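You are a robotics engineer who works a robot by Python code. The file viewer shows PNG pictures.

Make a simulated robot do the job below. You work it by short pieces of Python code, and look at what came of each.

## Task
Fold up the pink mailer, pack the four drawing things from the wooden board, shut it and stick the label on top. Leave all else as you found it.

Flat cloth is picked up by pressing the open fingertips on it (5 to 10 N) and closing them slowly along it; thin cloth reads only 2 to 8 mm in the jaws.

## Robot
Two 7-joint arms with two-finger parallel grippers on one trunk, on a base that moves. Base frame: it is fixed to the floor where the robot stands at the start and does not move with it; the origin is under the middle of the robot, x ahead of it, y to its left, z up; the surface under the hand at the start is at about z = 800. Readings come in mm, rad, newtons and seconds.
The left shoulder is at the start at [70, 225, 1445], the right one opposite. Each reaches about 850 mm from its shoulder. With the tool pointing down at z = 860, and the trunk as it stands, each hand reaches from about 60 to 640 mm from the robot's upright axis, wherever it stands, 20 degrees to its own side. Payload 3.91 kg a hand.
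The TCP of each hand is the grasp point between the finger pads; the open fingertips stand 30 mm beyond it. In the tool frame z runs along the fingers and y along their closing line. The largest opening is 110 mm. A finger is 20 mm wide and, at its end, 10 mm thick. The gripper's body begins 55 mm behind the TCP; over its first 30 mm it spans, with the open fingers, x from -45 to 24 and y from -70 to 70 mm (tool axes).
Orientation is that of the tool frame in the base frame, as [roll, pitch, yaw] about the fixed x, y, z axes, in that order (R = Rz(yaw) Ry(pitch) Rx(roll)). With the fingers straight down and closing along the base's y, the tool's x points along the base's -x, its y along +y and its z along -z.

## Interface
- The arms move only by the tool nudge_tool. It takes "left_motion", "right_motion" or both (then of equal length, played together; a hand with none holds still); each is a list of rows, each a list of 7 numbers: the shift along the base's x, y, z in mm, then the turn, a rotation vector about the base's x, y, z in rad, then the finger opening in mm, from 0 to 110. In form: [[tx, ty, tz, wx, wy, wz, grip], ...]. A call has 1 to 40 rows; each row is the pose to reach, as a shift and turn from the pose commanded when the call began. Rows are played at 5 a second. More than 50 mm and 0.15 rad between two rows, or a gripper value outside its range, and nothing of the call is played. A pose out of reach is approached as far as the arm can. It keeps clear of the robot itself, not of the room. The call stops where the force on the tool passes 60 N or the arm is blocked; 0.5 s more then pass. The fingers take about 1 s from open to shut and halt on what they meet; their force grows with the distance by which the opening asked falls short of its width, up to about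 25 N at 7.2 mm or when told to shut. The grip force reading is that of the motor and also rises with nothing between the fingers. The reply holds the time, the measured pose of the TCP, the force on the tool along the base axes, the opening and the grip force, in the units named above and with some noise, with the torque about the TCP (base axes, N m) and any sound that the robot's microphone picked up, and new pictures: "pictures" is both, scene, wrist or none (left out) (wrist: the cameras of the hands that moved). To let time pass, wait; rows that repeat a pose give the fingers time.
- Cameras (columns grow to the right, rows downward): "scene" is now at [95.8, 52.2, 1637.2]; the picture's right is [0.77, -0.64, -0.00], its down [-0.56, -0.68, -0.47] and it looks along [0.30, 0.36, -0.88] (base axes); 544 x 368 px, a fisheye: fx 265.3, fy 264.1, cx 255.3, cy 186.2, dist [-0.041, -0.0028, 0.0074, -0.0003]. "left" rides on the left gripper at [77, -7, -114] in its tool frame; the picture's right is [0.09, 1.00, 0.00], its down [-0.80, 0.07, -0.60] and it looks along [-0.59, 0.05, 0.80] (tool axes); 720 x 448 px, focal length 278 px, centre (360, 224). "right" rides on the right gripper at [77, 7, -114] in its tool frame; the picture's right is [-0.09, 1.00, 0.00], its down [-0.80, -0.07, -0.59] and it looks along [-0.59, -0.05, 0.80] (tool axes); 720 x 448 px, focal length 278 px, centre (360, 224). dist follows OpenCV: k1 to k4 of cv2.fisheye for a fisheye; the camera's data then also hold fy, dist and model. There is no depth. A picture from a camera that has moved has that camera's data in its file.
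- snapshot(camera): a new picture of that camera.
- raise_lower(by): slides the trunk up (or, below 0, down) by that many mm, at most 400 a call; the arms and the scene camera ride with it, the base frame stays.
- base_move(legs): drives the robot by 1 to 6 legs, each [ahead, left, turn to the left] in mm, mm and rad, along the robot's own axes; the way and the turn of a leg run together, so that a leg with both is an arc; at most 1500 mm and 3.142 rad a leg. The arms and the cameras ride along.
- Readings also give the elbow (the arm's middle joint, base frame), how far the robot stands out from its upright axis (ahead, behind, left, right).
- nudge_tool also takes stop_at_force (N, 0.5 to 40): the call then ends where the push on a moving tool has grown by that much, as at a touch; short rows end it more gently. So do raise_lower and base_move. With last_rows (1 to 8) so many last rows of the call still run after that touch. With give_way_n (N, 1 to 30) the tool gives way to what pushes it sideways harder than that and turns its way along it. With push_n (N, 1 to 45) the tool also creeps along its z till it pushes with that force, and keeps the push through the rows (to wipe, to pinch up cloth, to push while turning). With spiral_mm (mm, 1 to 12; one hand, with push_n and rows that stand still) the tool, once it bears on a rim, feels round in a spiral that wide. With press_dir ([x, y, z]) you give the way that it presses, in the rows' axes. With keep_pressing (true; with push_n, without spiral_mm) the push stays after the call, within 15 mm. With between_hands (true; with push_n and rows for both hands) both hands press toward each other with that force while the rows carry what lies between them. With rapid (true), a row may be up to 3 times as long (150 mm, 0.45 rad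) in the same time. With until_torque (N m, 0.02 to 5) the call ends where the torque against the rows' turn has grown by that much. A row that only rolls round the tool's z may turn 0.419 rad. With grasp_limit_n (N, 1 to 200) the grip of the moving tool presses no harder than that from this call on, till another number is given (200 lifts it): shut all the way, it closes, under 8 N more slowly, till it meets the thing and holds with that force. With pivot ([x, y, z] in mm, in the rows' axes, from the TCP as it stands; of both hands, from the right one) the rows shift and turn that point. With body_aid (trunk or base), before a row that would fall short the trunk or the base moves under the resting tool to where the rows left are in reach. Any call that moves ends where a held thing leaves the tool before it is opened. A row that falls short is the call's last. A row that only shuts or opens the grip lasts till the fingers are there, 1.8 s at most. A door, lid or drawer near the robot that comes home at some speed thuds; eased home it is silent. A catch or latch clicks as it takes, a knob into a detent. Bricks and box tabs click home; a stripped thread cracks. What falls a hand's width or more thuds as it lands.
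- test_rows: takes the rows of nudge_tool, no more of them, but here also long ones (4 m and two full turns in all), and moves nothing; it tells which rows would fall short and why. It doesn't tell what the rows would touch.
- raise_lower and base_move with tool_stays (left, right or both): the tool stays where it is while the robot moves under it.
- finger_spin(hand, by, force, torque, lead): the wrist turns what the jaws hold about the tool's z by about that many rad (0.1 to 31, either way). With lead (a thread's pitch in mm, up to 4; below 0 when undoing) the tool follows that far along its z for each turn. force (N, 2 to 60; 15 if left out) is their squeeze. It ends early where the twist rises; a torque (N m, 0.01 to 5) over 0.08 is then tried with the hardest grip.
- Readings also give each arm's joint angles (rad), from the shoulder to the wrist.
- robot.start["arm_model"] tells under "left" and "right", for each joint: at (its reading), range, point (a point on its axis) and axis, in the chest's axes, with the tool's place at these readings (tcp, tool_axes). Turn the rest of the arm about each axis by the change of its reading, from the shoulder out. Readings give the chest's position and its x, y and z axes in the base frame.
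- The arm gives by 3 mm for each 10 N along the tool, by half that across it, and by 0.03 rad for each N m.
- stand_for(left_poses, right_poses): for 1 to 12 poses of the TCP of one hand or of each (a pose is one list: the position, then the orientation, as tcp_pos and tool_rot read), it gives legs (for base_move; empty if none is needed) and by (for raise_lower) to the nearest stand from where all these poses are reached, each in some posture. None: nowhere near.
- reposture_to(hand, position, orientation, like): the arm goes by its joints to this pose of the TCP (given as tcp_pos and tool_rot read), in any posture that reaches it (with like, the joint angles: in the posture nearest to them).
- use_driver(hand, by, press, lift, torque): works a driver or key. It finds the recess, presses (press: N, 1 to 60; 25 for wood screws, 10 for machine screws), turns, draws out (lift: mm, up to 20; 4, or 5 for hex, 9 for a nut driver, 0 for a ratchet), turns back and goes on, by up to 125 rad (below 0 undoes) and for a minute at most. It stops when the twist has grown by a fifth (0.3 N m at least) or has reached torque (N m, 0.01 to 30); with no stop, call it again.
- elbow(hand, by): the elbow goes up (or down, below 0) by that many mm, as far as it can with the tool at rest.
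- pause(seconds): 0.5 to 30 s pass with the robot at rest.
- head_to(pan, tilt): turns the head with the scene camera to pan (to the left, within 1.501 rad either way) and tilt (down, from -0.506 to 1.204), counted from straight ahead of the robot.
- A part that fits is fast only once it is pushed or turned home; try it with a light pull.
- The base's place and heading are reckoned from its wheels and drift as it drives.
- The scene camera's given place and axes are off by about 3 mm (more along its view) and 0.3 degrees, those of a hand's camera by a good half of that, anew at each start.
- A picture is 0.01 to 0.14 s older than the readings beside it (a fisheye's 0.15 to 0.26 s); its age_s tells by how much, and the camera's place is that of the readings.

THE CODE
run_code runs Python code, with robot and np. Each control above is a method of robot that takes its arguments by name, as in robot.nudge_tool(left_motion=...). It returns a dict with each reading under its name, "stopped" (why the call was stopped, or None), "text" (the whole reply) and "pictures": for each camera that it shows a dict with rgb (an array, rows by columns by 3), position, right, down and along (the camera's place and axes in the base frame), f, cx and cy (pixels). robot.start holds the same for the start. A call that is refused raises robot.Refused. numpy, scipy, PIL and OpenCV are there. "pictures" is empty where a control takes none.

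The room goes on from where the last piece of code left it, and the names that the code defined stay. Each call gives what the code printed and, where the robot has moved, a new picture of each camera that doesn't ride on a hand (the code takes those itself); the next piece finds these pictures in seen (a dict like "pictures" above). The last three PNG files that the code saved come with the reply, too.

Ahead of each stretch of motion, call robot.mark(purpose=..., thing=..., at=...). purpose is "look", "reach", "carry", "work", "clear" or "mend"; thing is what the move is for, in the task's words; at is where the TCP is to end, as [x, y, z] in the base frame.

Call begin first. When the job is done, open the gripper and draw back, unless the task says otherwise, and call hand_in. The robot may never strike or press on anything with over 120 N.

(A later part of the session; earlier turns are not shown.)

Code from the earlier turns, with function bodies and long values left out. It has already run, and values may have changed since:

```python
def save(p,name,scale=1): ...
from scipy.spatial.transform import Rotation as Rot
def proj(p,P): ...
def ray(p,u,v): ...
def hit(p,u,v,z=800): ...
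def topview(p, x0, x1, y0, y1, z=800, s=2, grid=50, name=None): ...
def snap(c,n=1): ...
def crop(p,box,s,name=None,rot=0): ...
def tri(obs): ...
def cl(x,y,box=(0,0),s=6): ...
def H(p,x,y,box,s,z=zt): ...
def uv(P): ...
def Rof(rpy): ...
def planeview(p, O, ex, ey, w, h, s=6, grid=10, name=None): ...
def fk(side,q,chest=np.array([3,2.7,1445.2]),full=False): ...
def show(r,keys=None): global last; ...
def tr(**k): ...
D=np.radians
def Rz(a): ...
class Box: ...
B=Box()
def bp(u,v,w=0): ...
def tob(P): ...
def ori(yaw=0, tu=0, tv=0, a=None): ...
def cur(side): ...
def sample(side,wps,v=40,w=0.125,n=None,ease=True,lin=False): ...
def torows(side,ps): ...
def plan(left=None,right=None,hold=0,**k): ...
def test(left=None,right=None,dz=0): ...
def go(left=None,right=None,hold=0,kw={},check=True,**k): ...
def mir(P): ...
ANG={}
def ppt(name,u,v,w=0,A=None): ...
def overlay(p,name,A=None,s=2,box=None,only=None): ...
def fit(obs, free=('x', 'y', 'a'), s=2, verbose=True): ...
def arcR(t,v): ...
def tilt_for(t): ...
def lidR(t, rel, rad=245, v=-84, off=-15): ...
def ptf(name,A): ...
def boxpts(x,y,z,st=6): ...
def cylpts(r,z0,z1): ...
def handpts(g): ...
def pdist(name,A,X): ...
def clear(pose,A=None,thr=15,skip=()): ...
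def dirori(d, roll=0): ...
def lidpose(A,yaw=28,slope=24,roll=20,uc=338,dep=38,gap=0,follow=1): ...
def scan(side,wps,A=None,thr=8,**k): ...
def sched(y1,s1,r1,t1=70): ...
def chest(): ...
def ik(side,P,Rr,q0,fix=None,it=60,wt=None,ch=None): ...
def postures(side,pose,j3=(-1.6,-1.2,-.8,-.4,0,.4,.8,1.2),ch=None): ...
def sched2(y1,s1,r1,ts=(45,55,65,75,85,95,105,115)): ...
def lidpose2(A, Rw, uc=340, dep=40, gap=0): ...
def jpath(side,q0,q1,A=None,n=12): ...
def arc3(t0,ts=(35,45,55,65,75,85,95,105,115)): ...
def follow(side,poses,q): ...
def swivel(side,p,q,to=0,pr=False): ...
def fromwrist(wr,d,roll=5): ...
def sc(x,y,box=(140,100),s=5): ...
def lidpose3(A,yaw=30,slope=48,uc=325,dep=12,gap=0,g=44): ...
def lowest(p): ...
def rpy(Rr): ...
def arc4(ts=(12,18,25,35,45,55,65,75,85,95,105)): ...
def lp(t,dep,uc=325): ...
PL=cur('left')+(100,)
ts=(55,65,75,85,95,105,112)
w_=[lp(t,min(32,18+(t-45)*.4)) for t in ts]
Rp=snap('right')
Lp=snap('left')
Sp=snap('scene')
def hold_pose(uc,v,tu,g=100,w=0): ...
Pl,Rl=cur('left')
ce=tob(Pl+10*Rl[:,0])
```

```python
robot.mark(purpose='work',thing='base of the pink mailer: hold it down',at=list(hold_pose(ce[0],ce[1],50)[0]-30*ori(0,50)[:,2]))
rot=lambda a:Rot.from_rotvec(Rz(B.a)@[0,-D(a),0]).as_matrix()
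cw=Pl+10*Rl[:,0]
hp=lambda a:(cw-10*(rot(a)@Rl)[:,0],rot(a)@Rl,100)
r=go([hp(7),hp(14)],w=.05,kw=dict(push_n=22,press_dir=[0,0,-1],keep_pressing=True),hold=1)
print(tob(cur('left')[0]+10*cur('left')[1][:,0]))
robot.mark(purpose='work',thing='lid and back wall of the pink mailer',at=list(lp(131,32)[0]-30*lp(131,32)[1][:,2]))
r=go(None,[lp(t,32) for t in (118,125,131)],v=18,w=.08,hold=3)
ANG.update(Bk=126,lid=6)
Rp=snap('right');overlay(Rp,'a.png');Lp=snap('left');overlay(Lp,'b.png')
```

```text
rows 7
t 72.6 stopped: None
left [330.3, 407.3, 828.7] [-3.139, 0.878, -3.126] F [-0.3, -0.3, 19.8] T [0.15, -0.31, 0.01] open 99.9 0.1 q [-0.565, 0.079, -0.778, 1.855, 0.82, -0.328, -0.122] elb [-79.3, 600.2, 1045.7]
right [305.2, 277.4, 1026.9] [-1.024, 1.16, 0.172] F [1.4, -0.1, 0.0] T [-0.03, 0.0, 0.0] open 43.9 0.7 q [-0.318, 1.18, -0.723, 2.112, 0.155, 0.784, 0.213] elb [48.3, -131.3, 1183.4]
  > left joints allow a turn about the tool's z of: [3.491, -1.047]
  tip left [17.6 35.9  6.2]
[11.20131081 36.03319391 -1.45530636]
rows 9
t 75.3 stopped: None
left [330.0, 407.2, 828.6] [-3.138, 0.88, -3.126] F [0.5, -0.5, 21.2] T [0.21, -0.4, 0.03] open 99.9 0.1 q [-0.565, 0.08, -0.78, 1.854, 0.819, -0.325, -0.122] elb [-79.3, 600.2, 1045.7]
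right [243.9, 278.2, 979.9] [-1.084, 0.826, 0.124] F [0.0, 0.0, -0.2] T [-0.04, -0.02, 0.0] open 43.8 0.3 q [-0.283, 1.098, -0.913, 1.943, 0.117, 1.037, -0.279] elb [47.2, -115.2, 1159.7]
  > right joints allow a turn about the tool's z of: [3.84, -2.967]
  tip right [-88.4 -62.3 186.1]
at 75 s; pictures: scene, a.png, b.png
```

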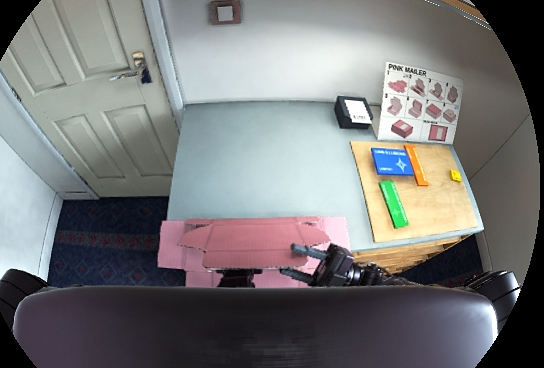

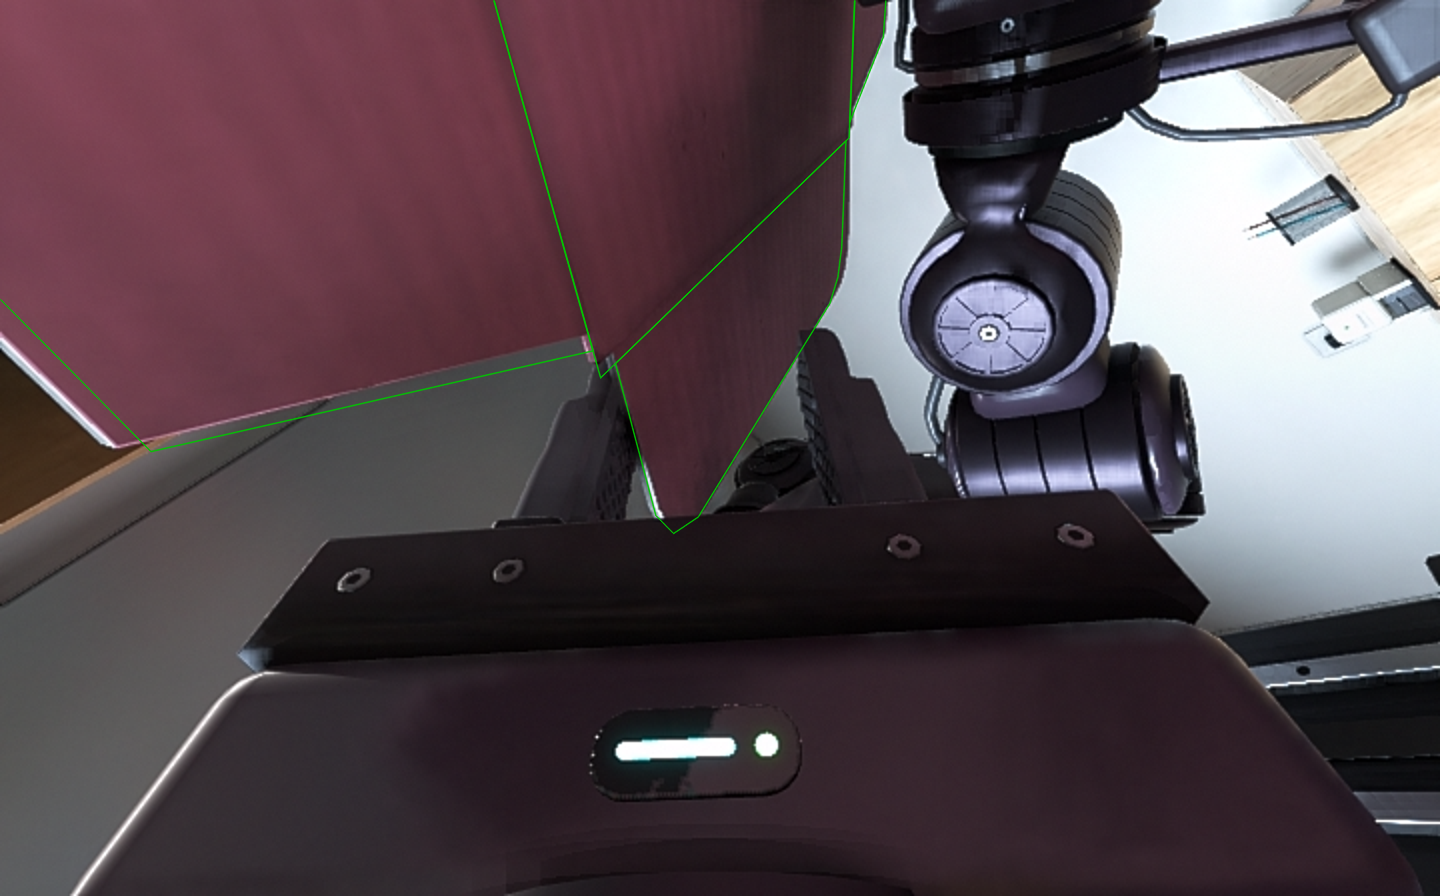

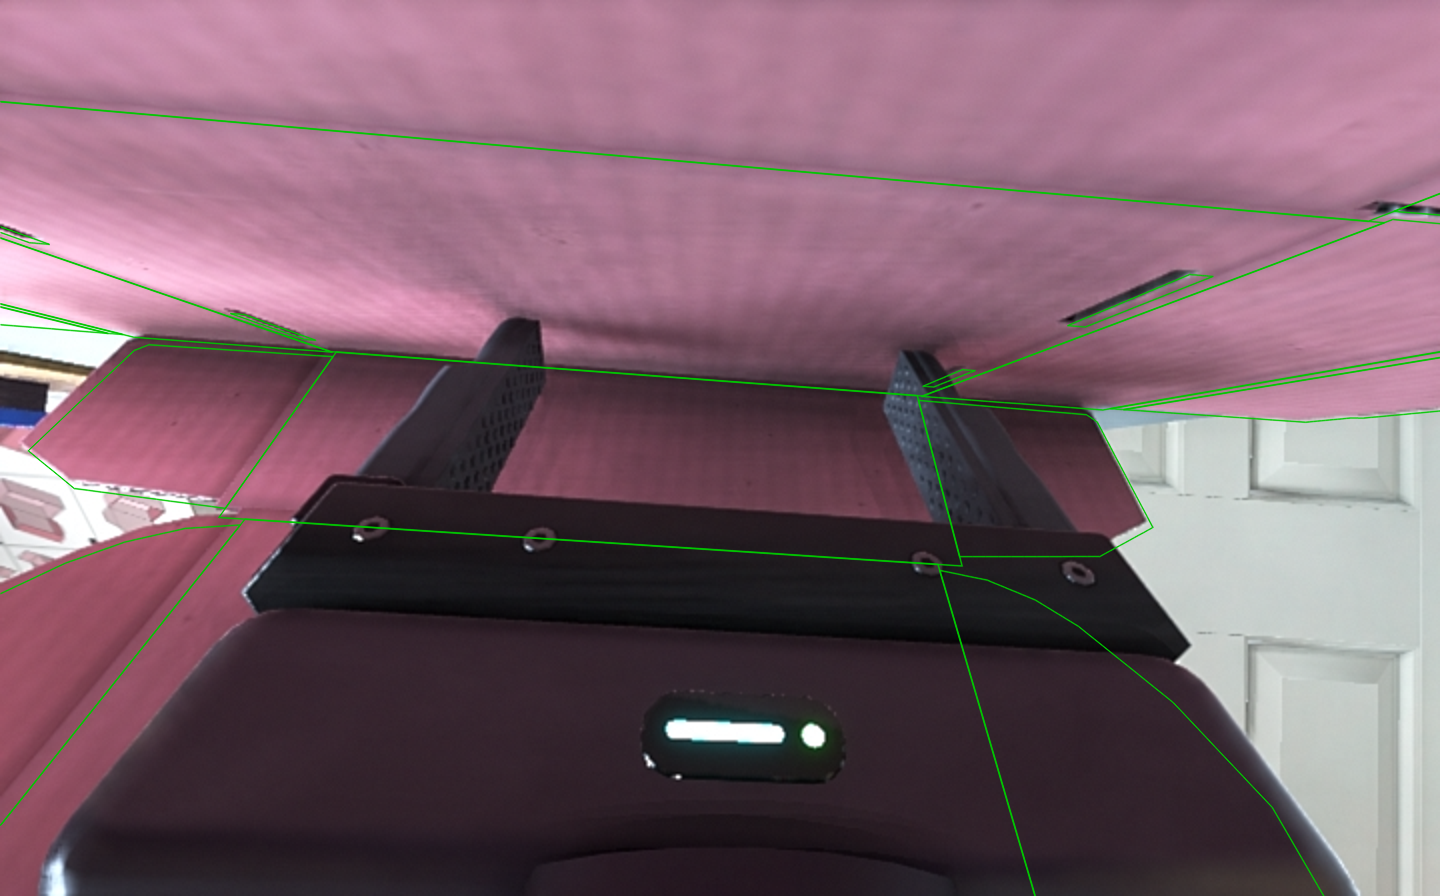

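```python
def lp(t,dep,uc=325,g=44):
    f=np.clip((t-6)/39,0,1)
    return lidpose3({'Bk':t},yaw=38-26*f-8*np.clip((t-45)/50,0,1),slope=50-26*f,uc=uc,dep=dep,g=g)
robot.mark(purpose='work',thing='lid and back wall of the pink mailer',at=list(lp(84,32)[0]-30*lp(84,32)[1][:,2]))
r=go(None,[lp(120,32),lp(108,32,g=50),lp(96,32,g=60),lp(84,32,g=66)],v=28,w=.11)
ANG.update(Bk=84,lid=0)
Rp=snap('right');overlay(Rp,'a.png');Lp=snap('left');overlay(Lp,'b.png')
```

```text
rows 9
t 78.3 stopped: None
left [330.1, 407.2, 828.6] [-3.138, 0.88, -3.126] F [-0.3, 0.4, 22.8] T [0.21, -0.37, -0.01] open 99.9 0.1 q [-0.567, 0.08, -0.78, 1.857, 0.82, -0.325, -0.124] elb [-76.5, 599.3, 1047.4]
right [413.7, 287.6, 1054.0] [1.113, 1.465, 2.298] F [-0.5, 0.3, 0.1] T [0.0, -0.01, -0.02] open 66.3 0.7 q [-0.038, 1.072, -0.609, 2.063, -0.113, 0.506, 0.826] elb [84.2, -114.4, 1155.7]
  > right joints allow a turn about the tool's z of: [2.443, -4.014]
  tip right [ 86.  -58.7 252.1]
at 78 s; pictures: scene, a.png, b.png
```

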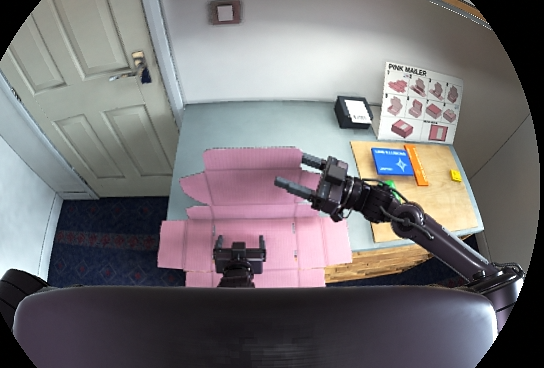

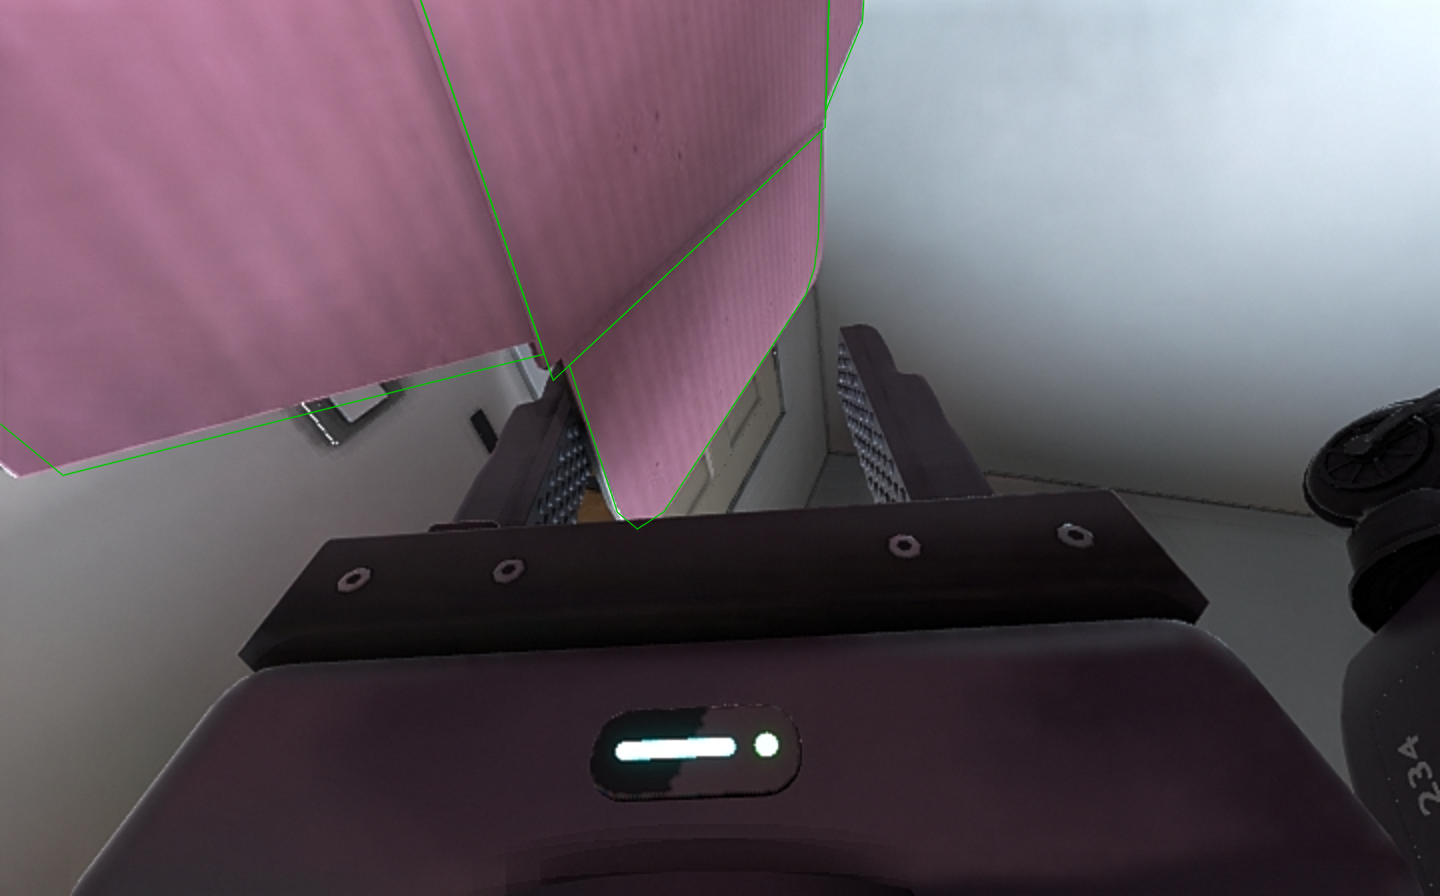

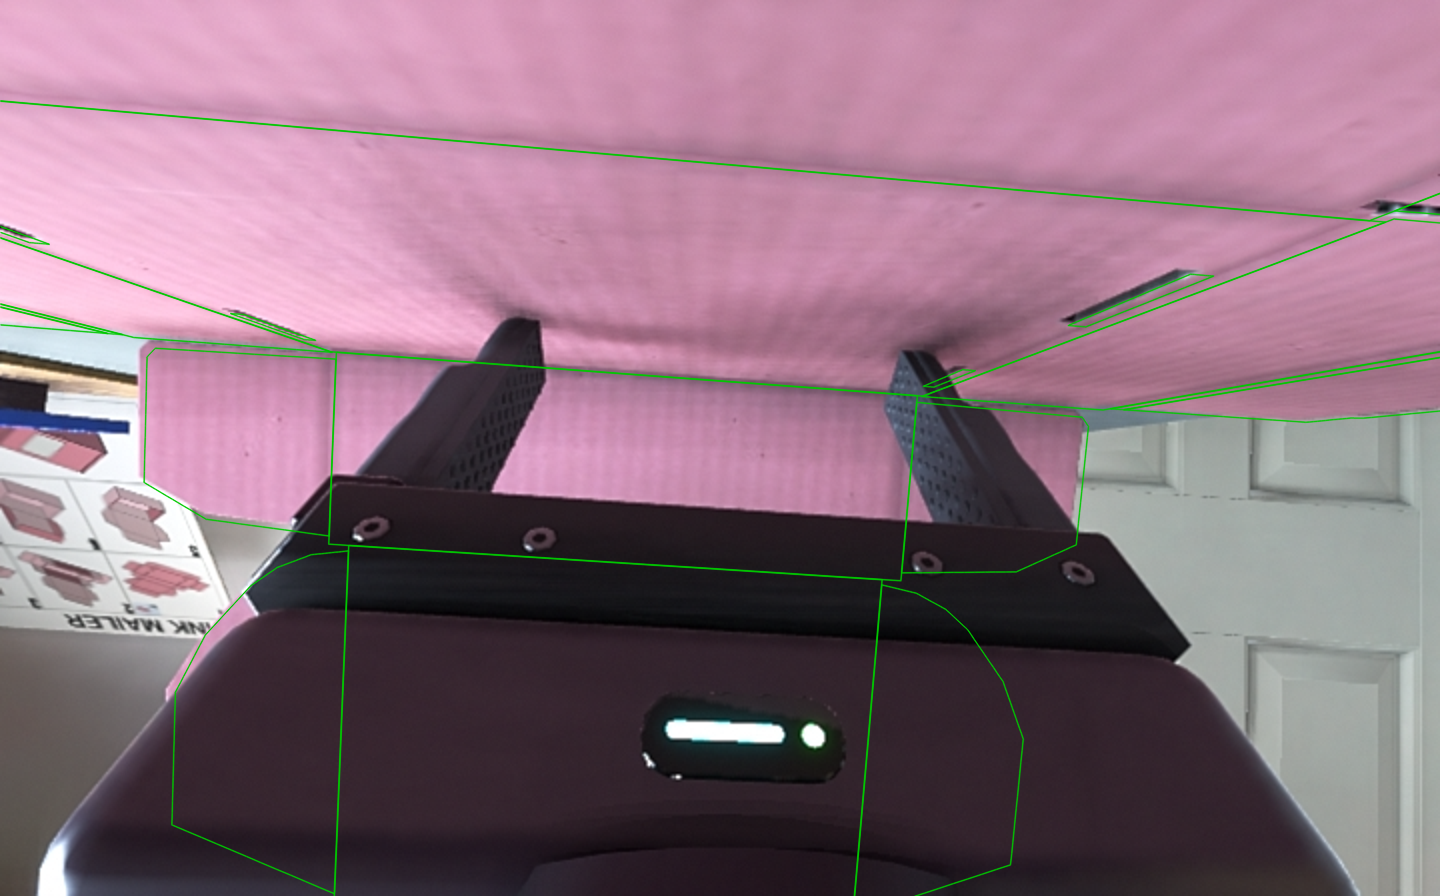

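```python
r=go(None,[lp(75,32,g=66),lp(66,32,g=66)],v=20,w=.1)
ANG.update(Bk=66,lid=0)
Rp=snap('right');overlay(Rp,'a.png');Lp=snap('left');overlay(Lp,'b.png')
```

```text
rows 6
t 80.7 stopped: None
left [330.5, 407.2, 828.6] [-3.138, 0.88, -3.126] F [-0.3, 0.0, 21.7] T [0.13, -0.34, 0.0] open 99.9 0.0 q [-0.565, 0.08, -0.78, 1.857, 0.82, -0.325, -0.124] elb [-76.5, 599.3, 1047.4]
right [493.8, 289.9, 1042.1] [1.667, 1.185, 2.821] F [0.4, -0.2, -1.0] T [0.02, 0.0, 0.01] open 66.3 0.2 q [0.208, 0.901, -0.623, 1.845, -0.351, 0.443, 1.108] elb [131.5, -84.5, 1119.1]
  > right joints allow a turn about the tool's z of: [2.269, -4.363]
  tip right [166.8 -59.5 237.7]
at 81 s; pictures: scene, a.png, b.png
```

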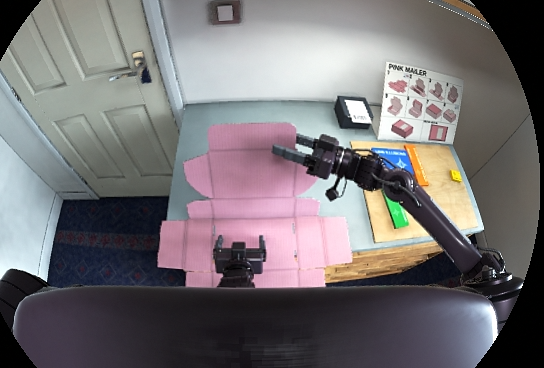

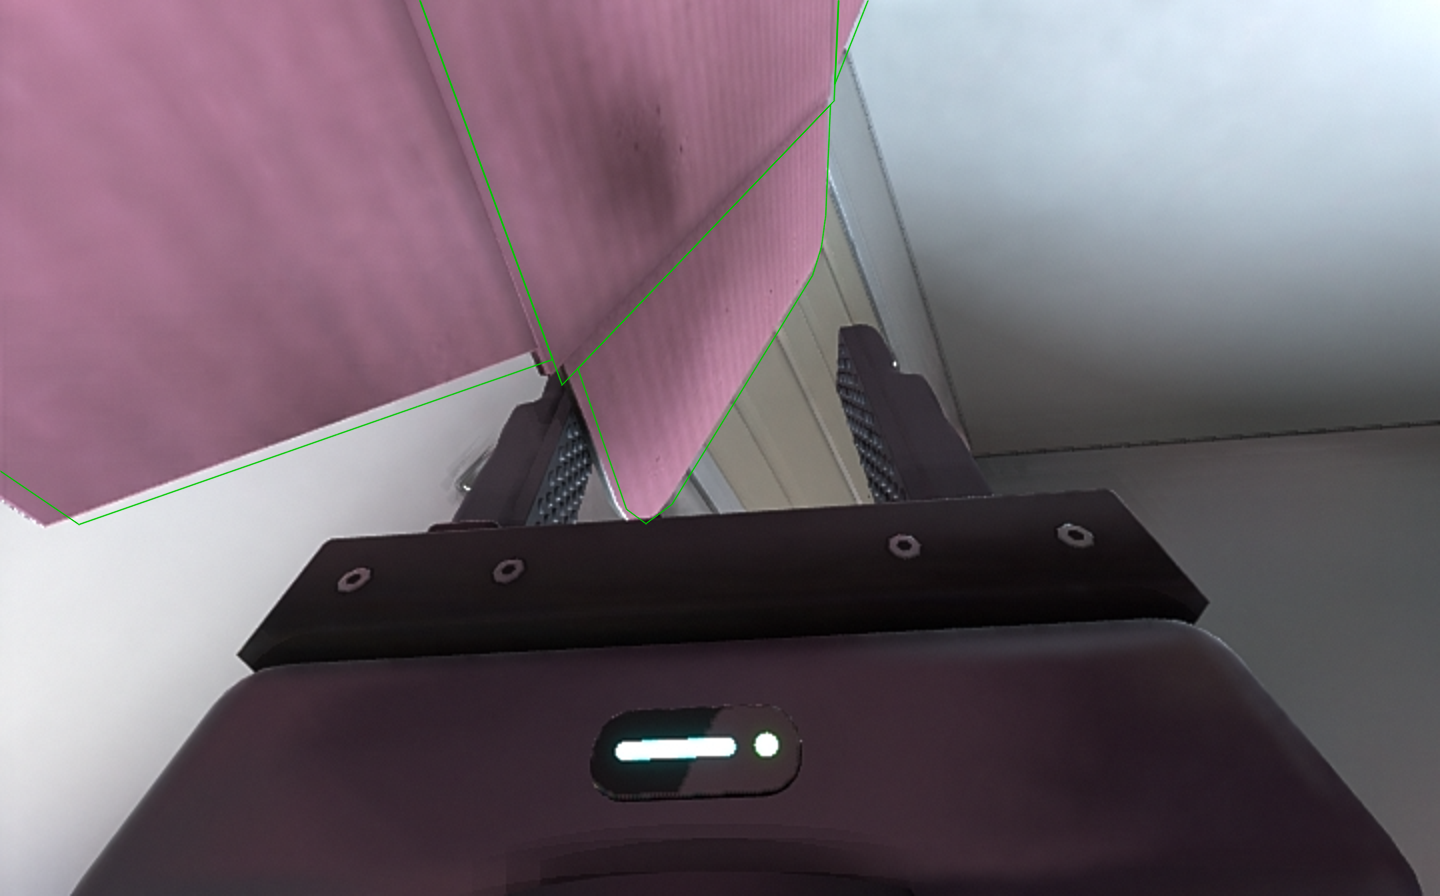

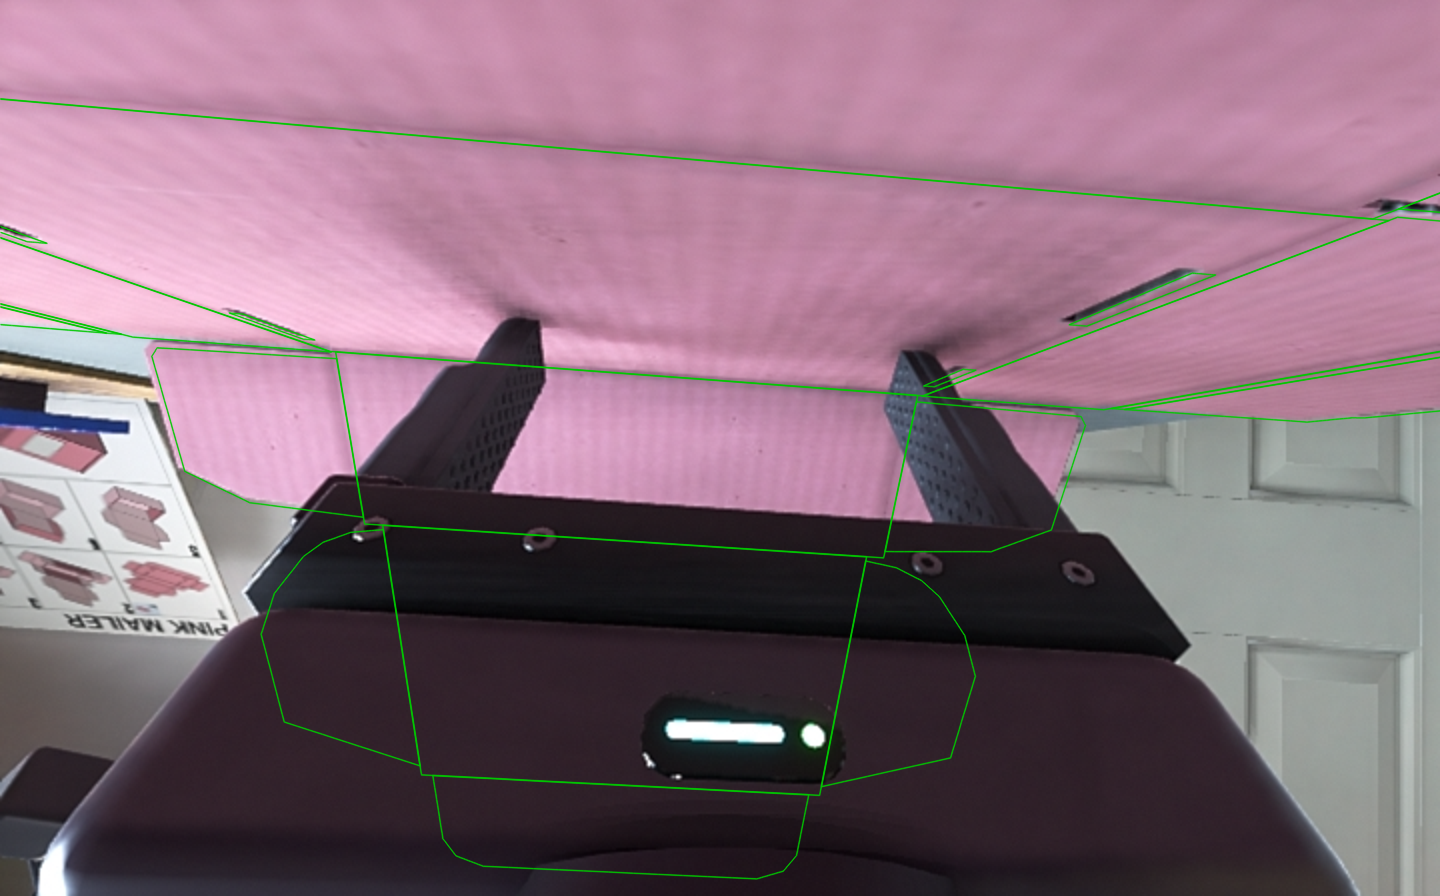

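```python
r=go(None,[lp(57,32,g=66),lp(48,32,g=66)],v=20,w=.1)
ANG.update(Bk=48,lid=0)
Rp=snap('right');overlay(Rp,'a.png');Lp=snap('left');overlay(Lp,'b.png')
```

```text
rows 5
t 82.2 stopped: None
left [330.6, 407.3, 828.6] [-3.138, 0.88, -3.126] F [-0.4, -0.3, 21.7] T [0.21, -0.39, 0.01] open 99.9 0.1 q [-0.567, 0.08, -0.782, 1.857, 0.822, -0.325, -0.124] elb [-76.5, 599.3, 1047.4]
right [563.0, 293.5, 1006.3] [1.78, 0.893, 2.908] F [1.2, 0.0, -0.6] T [0.0, -0.02, 0.02] open 66.3 0.1 q [0.447, 0.724, -0.691, 1.524, -0.562, 0.438, 1.29] elb [187.6, -43.7, 1104.7]
  > right joints allow a turn about the tool's z of: [2.269, -5.236]
  tip right [235.6 -58.3 199.1]
at 82 s; pictures: scene, a.png, b.png
```

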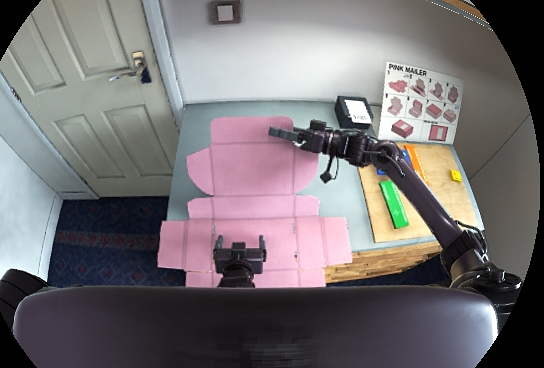

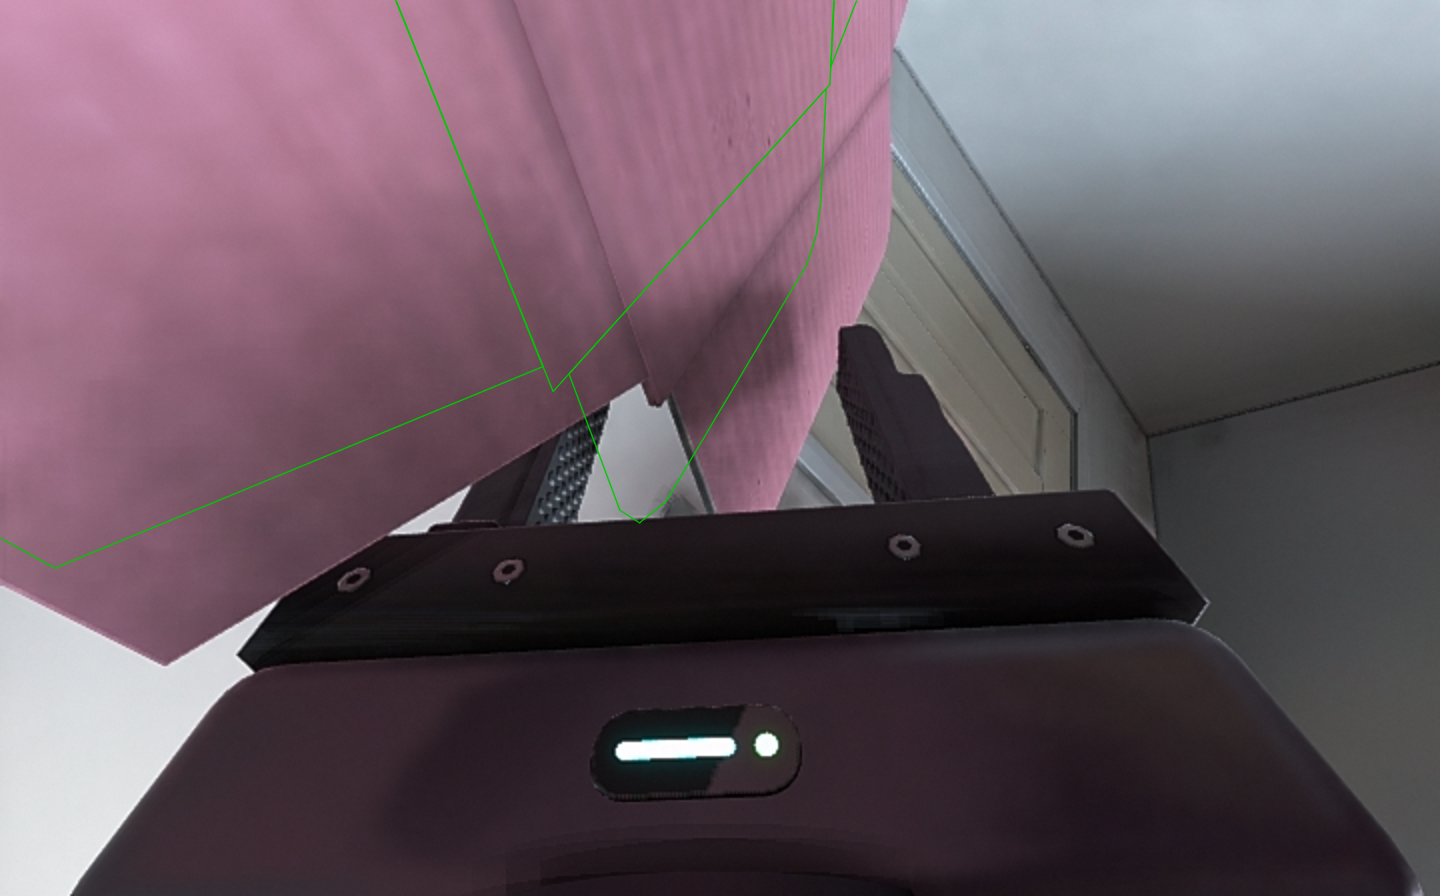

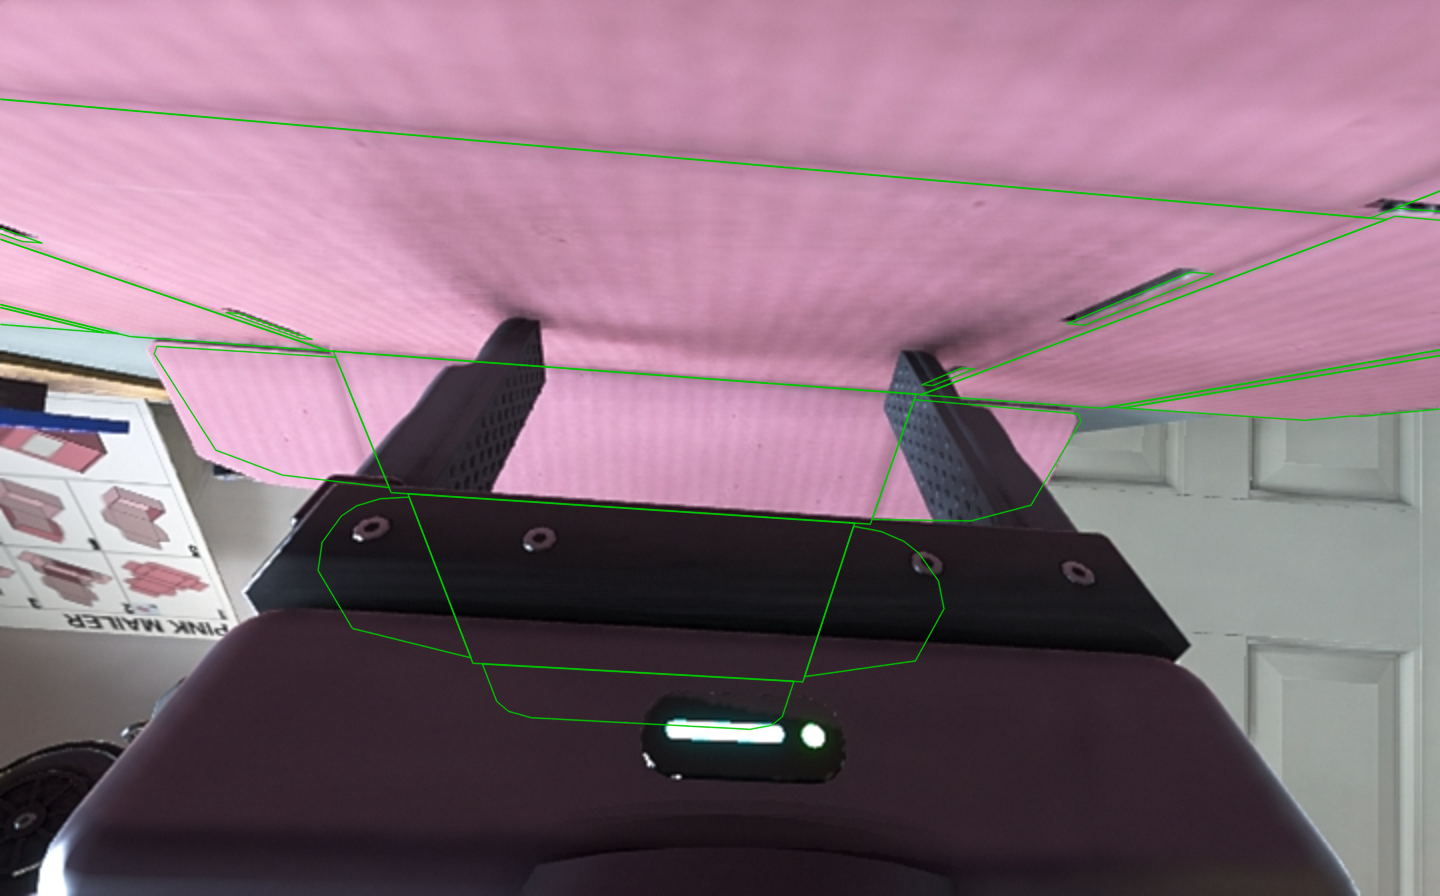

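```python
fit([(Rp,165,665,'DR',271,-173),(Rp,641,383,'DR',297,-107.5),(Rp,888,80,'lid',303.6,104),(Lp,212,460,'BR',132.6,-187),(Lp,265,482,'BR',145.5,-163)],free=('Bk','lid'))
Rh=ori(-90,0,-14)
Pl,Rl=cur('left')
Lw=[(Pl+[0,3,14],ori(-3,45,0),100),(bp(15,130,35),ori(-45,20,-5),90),(bp(18,215,22),Rh,80),(bp(18,222,8),Rh,80,8)]
scan('left',Lw,thr=8,v=35)
robot.mark(purpose='reach',thing='left side panel of the pink mailer: hold it down',at=list(bp(18,229,31)))
r=go(Lw,None,v=35,w=.14)
if r:
    Lp=snap('left');overlay(Lp,'a.png')
```

```text
{'Bk': 53.9, 'lid': 0.6} err mm [2.  1.3 1.6 2.2 2.9]
  row 1 [18. 37. 15.] {'fing-base': 6.1}
  row 20 [ 18. 222.   8.] {'fing-IL': 5.6}
rows 20
t 85.3 stopped: None
left [339.0, 544.0, 856.3] [3.023, 0.203, 2.024] F [0.2, -0.6, 1.1] T [-0.01, -0.02, 0.02] open 84.5 0.0 q [-0.52, -0.143, -0.045, 2.155, 0.084, -1.442, -1.244] elb [-60.8, 546.9, 1037.7]
right [563.0, 293.9, 1006.7] [1.78, 0.895, 2.908] F [-0.2, 0.4, 1.3] T [0.02, -0.02, -0.01] open 66.3 0.0 q [0.44, 0.73, -0.688, 1.536, -0.56, 0.436, 1.292] elb [187.5, -47.5, 1102.7]
  > left hand out of reach, approached as far as the arm can: row 13 (row 13: the arm would meet the robot's body; short by 12.0 mm and 0.122 rad)
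  > left joints allow a turn about the tool's z of: [0.349, -1.396]
  tip left [ 13.6 168.7  23.8]
at 85 s; pictures: scene, a.png
```

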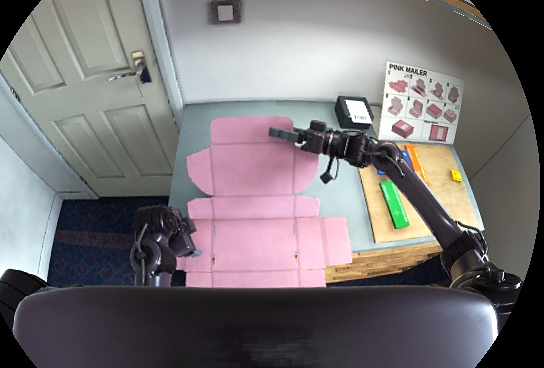

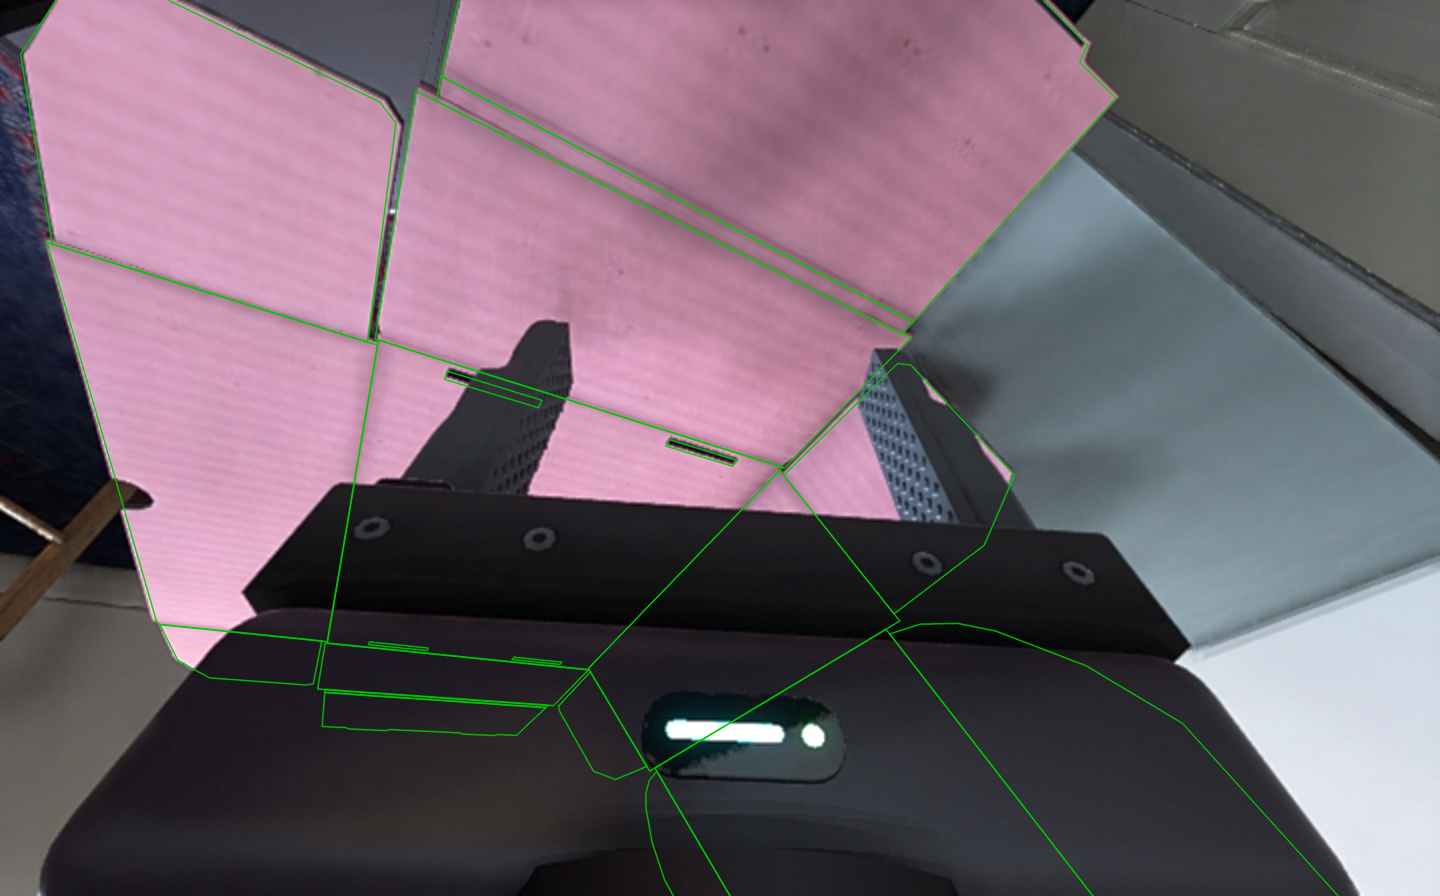

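```python
for Rh in (ori(-90,0,0),ori(-90,6,3),ori(-90,0,-5)):
    Lw=[(bp(20,215,26),Rot.from_rotvec(Rot.from_matrix(Rh@cur('left')[1].T).as_rotvec()*.6).as_matrix()@cur('left')[1],80),(bp(20,236,18),Rh,80),(bp(20,236,6),Rh,80,8)]
    print(tr(**plan(Lw,None,v=30,w=.12))[:200])
    postures('left',Lw[-1],j3=(-.6,-.3,0,.3))
```

```text
every row is in reach
    [-0.33  0.01  0.    2.    0.16 -1.66 -1.7 ] [ -10.  594. 1016.]
    [-0.26 -0.18  0.3   1.96 -0.79 -1.7  -1.09] [  13.  542. 1015.]
every row is in reach
    [ 0.17  0.83 -0.6   1.93 -1.45 -0.91  0.6 ] [ 119.  804. 1101.]
    [-0.3   0.18 -0.3   1.99  1.06 -1.57 -2.26] [1.000e+00 6.390e+02 1.018e+03]
    [-0.24 -0.09  0.3   1.94 -1.36 -1.6  -0.49] [  18.  570. 1011.]
every row is in reach
    [ 0.22  0.89 -0.6   1.86 -1.42 -0.65  0.53] [ 126.  817. 1117.]
    [-0.3  -0.03  0.    1.97  0.55 -1.69 -2.1 ] [  -0.  581. 1014.]
at 85 s; pictures: scene
```

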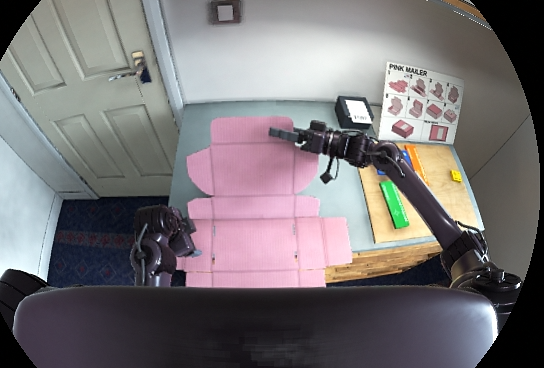

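```python
robot.mark(purpose='reach',thing='left side panel of the pink mailer: hold it down',at=list(bp(20,236,30)))
r=robot.base_move(legs=[[-120,0,0]],tool_stays='right');show(r);print(r['robot x, y, heading'],r['chest position'])
Lp=snap('left');Rp=snap('right');overlay(Lp,'a.png');overlay(Rp,'b.png')
```

```text
t 88.5 stopped: None
left [219.9, 543.4, 855.9] [3.022, 0.203, 2.024] F [-0.8, 0.3, -0.3] T [0.01, 0.0, -0.02] open 84.5 0.2 q [-0.522, -0.141, -0.047, 2.155, 0.086, -1.44, -1.243] elb [-179.6, 546.8, 1036.9]
right [564.5, 295.0, 1005.1] [1.782, 0.893, 2.908] F [-0.4, 0.3, 0.0] T [-0.01, 0.04, -0.02] open 66.3 0.0 q [0.873, 0.463, -0.88, 0.874, -0.691, 0.641, 1.18] elb [171.0, 22.9, 1140.5]
[-120.9, 367.8, 0.01] [-115.1, 366.1, 1306.9]
at 88 s; pictures: scene, a.png, b.png
```

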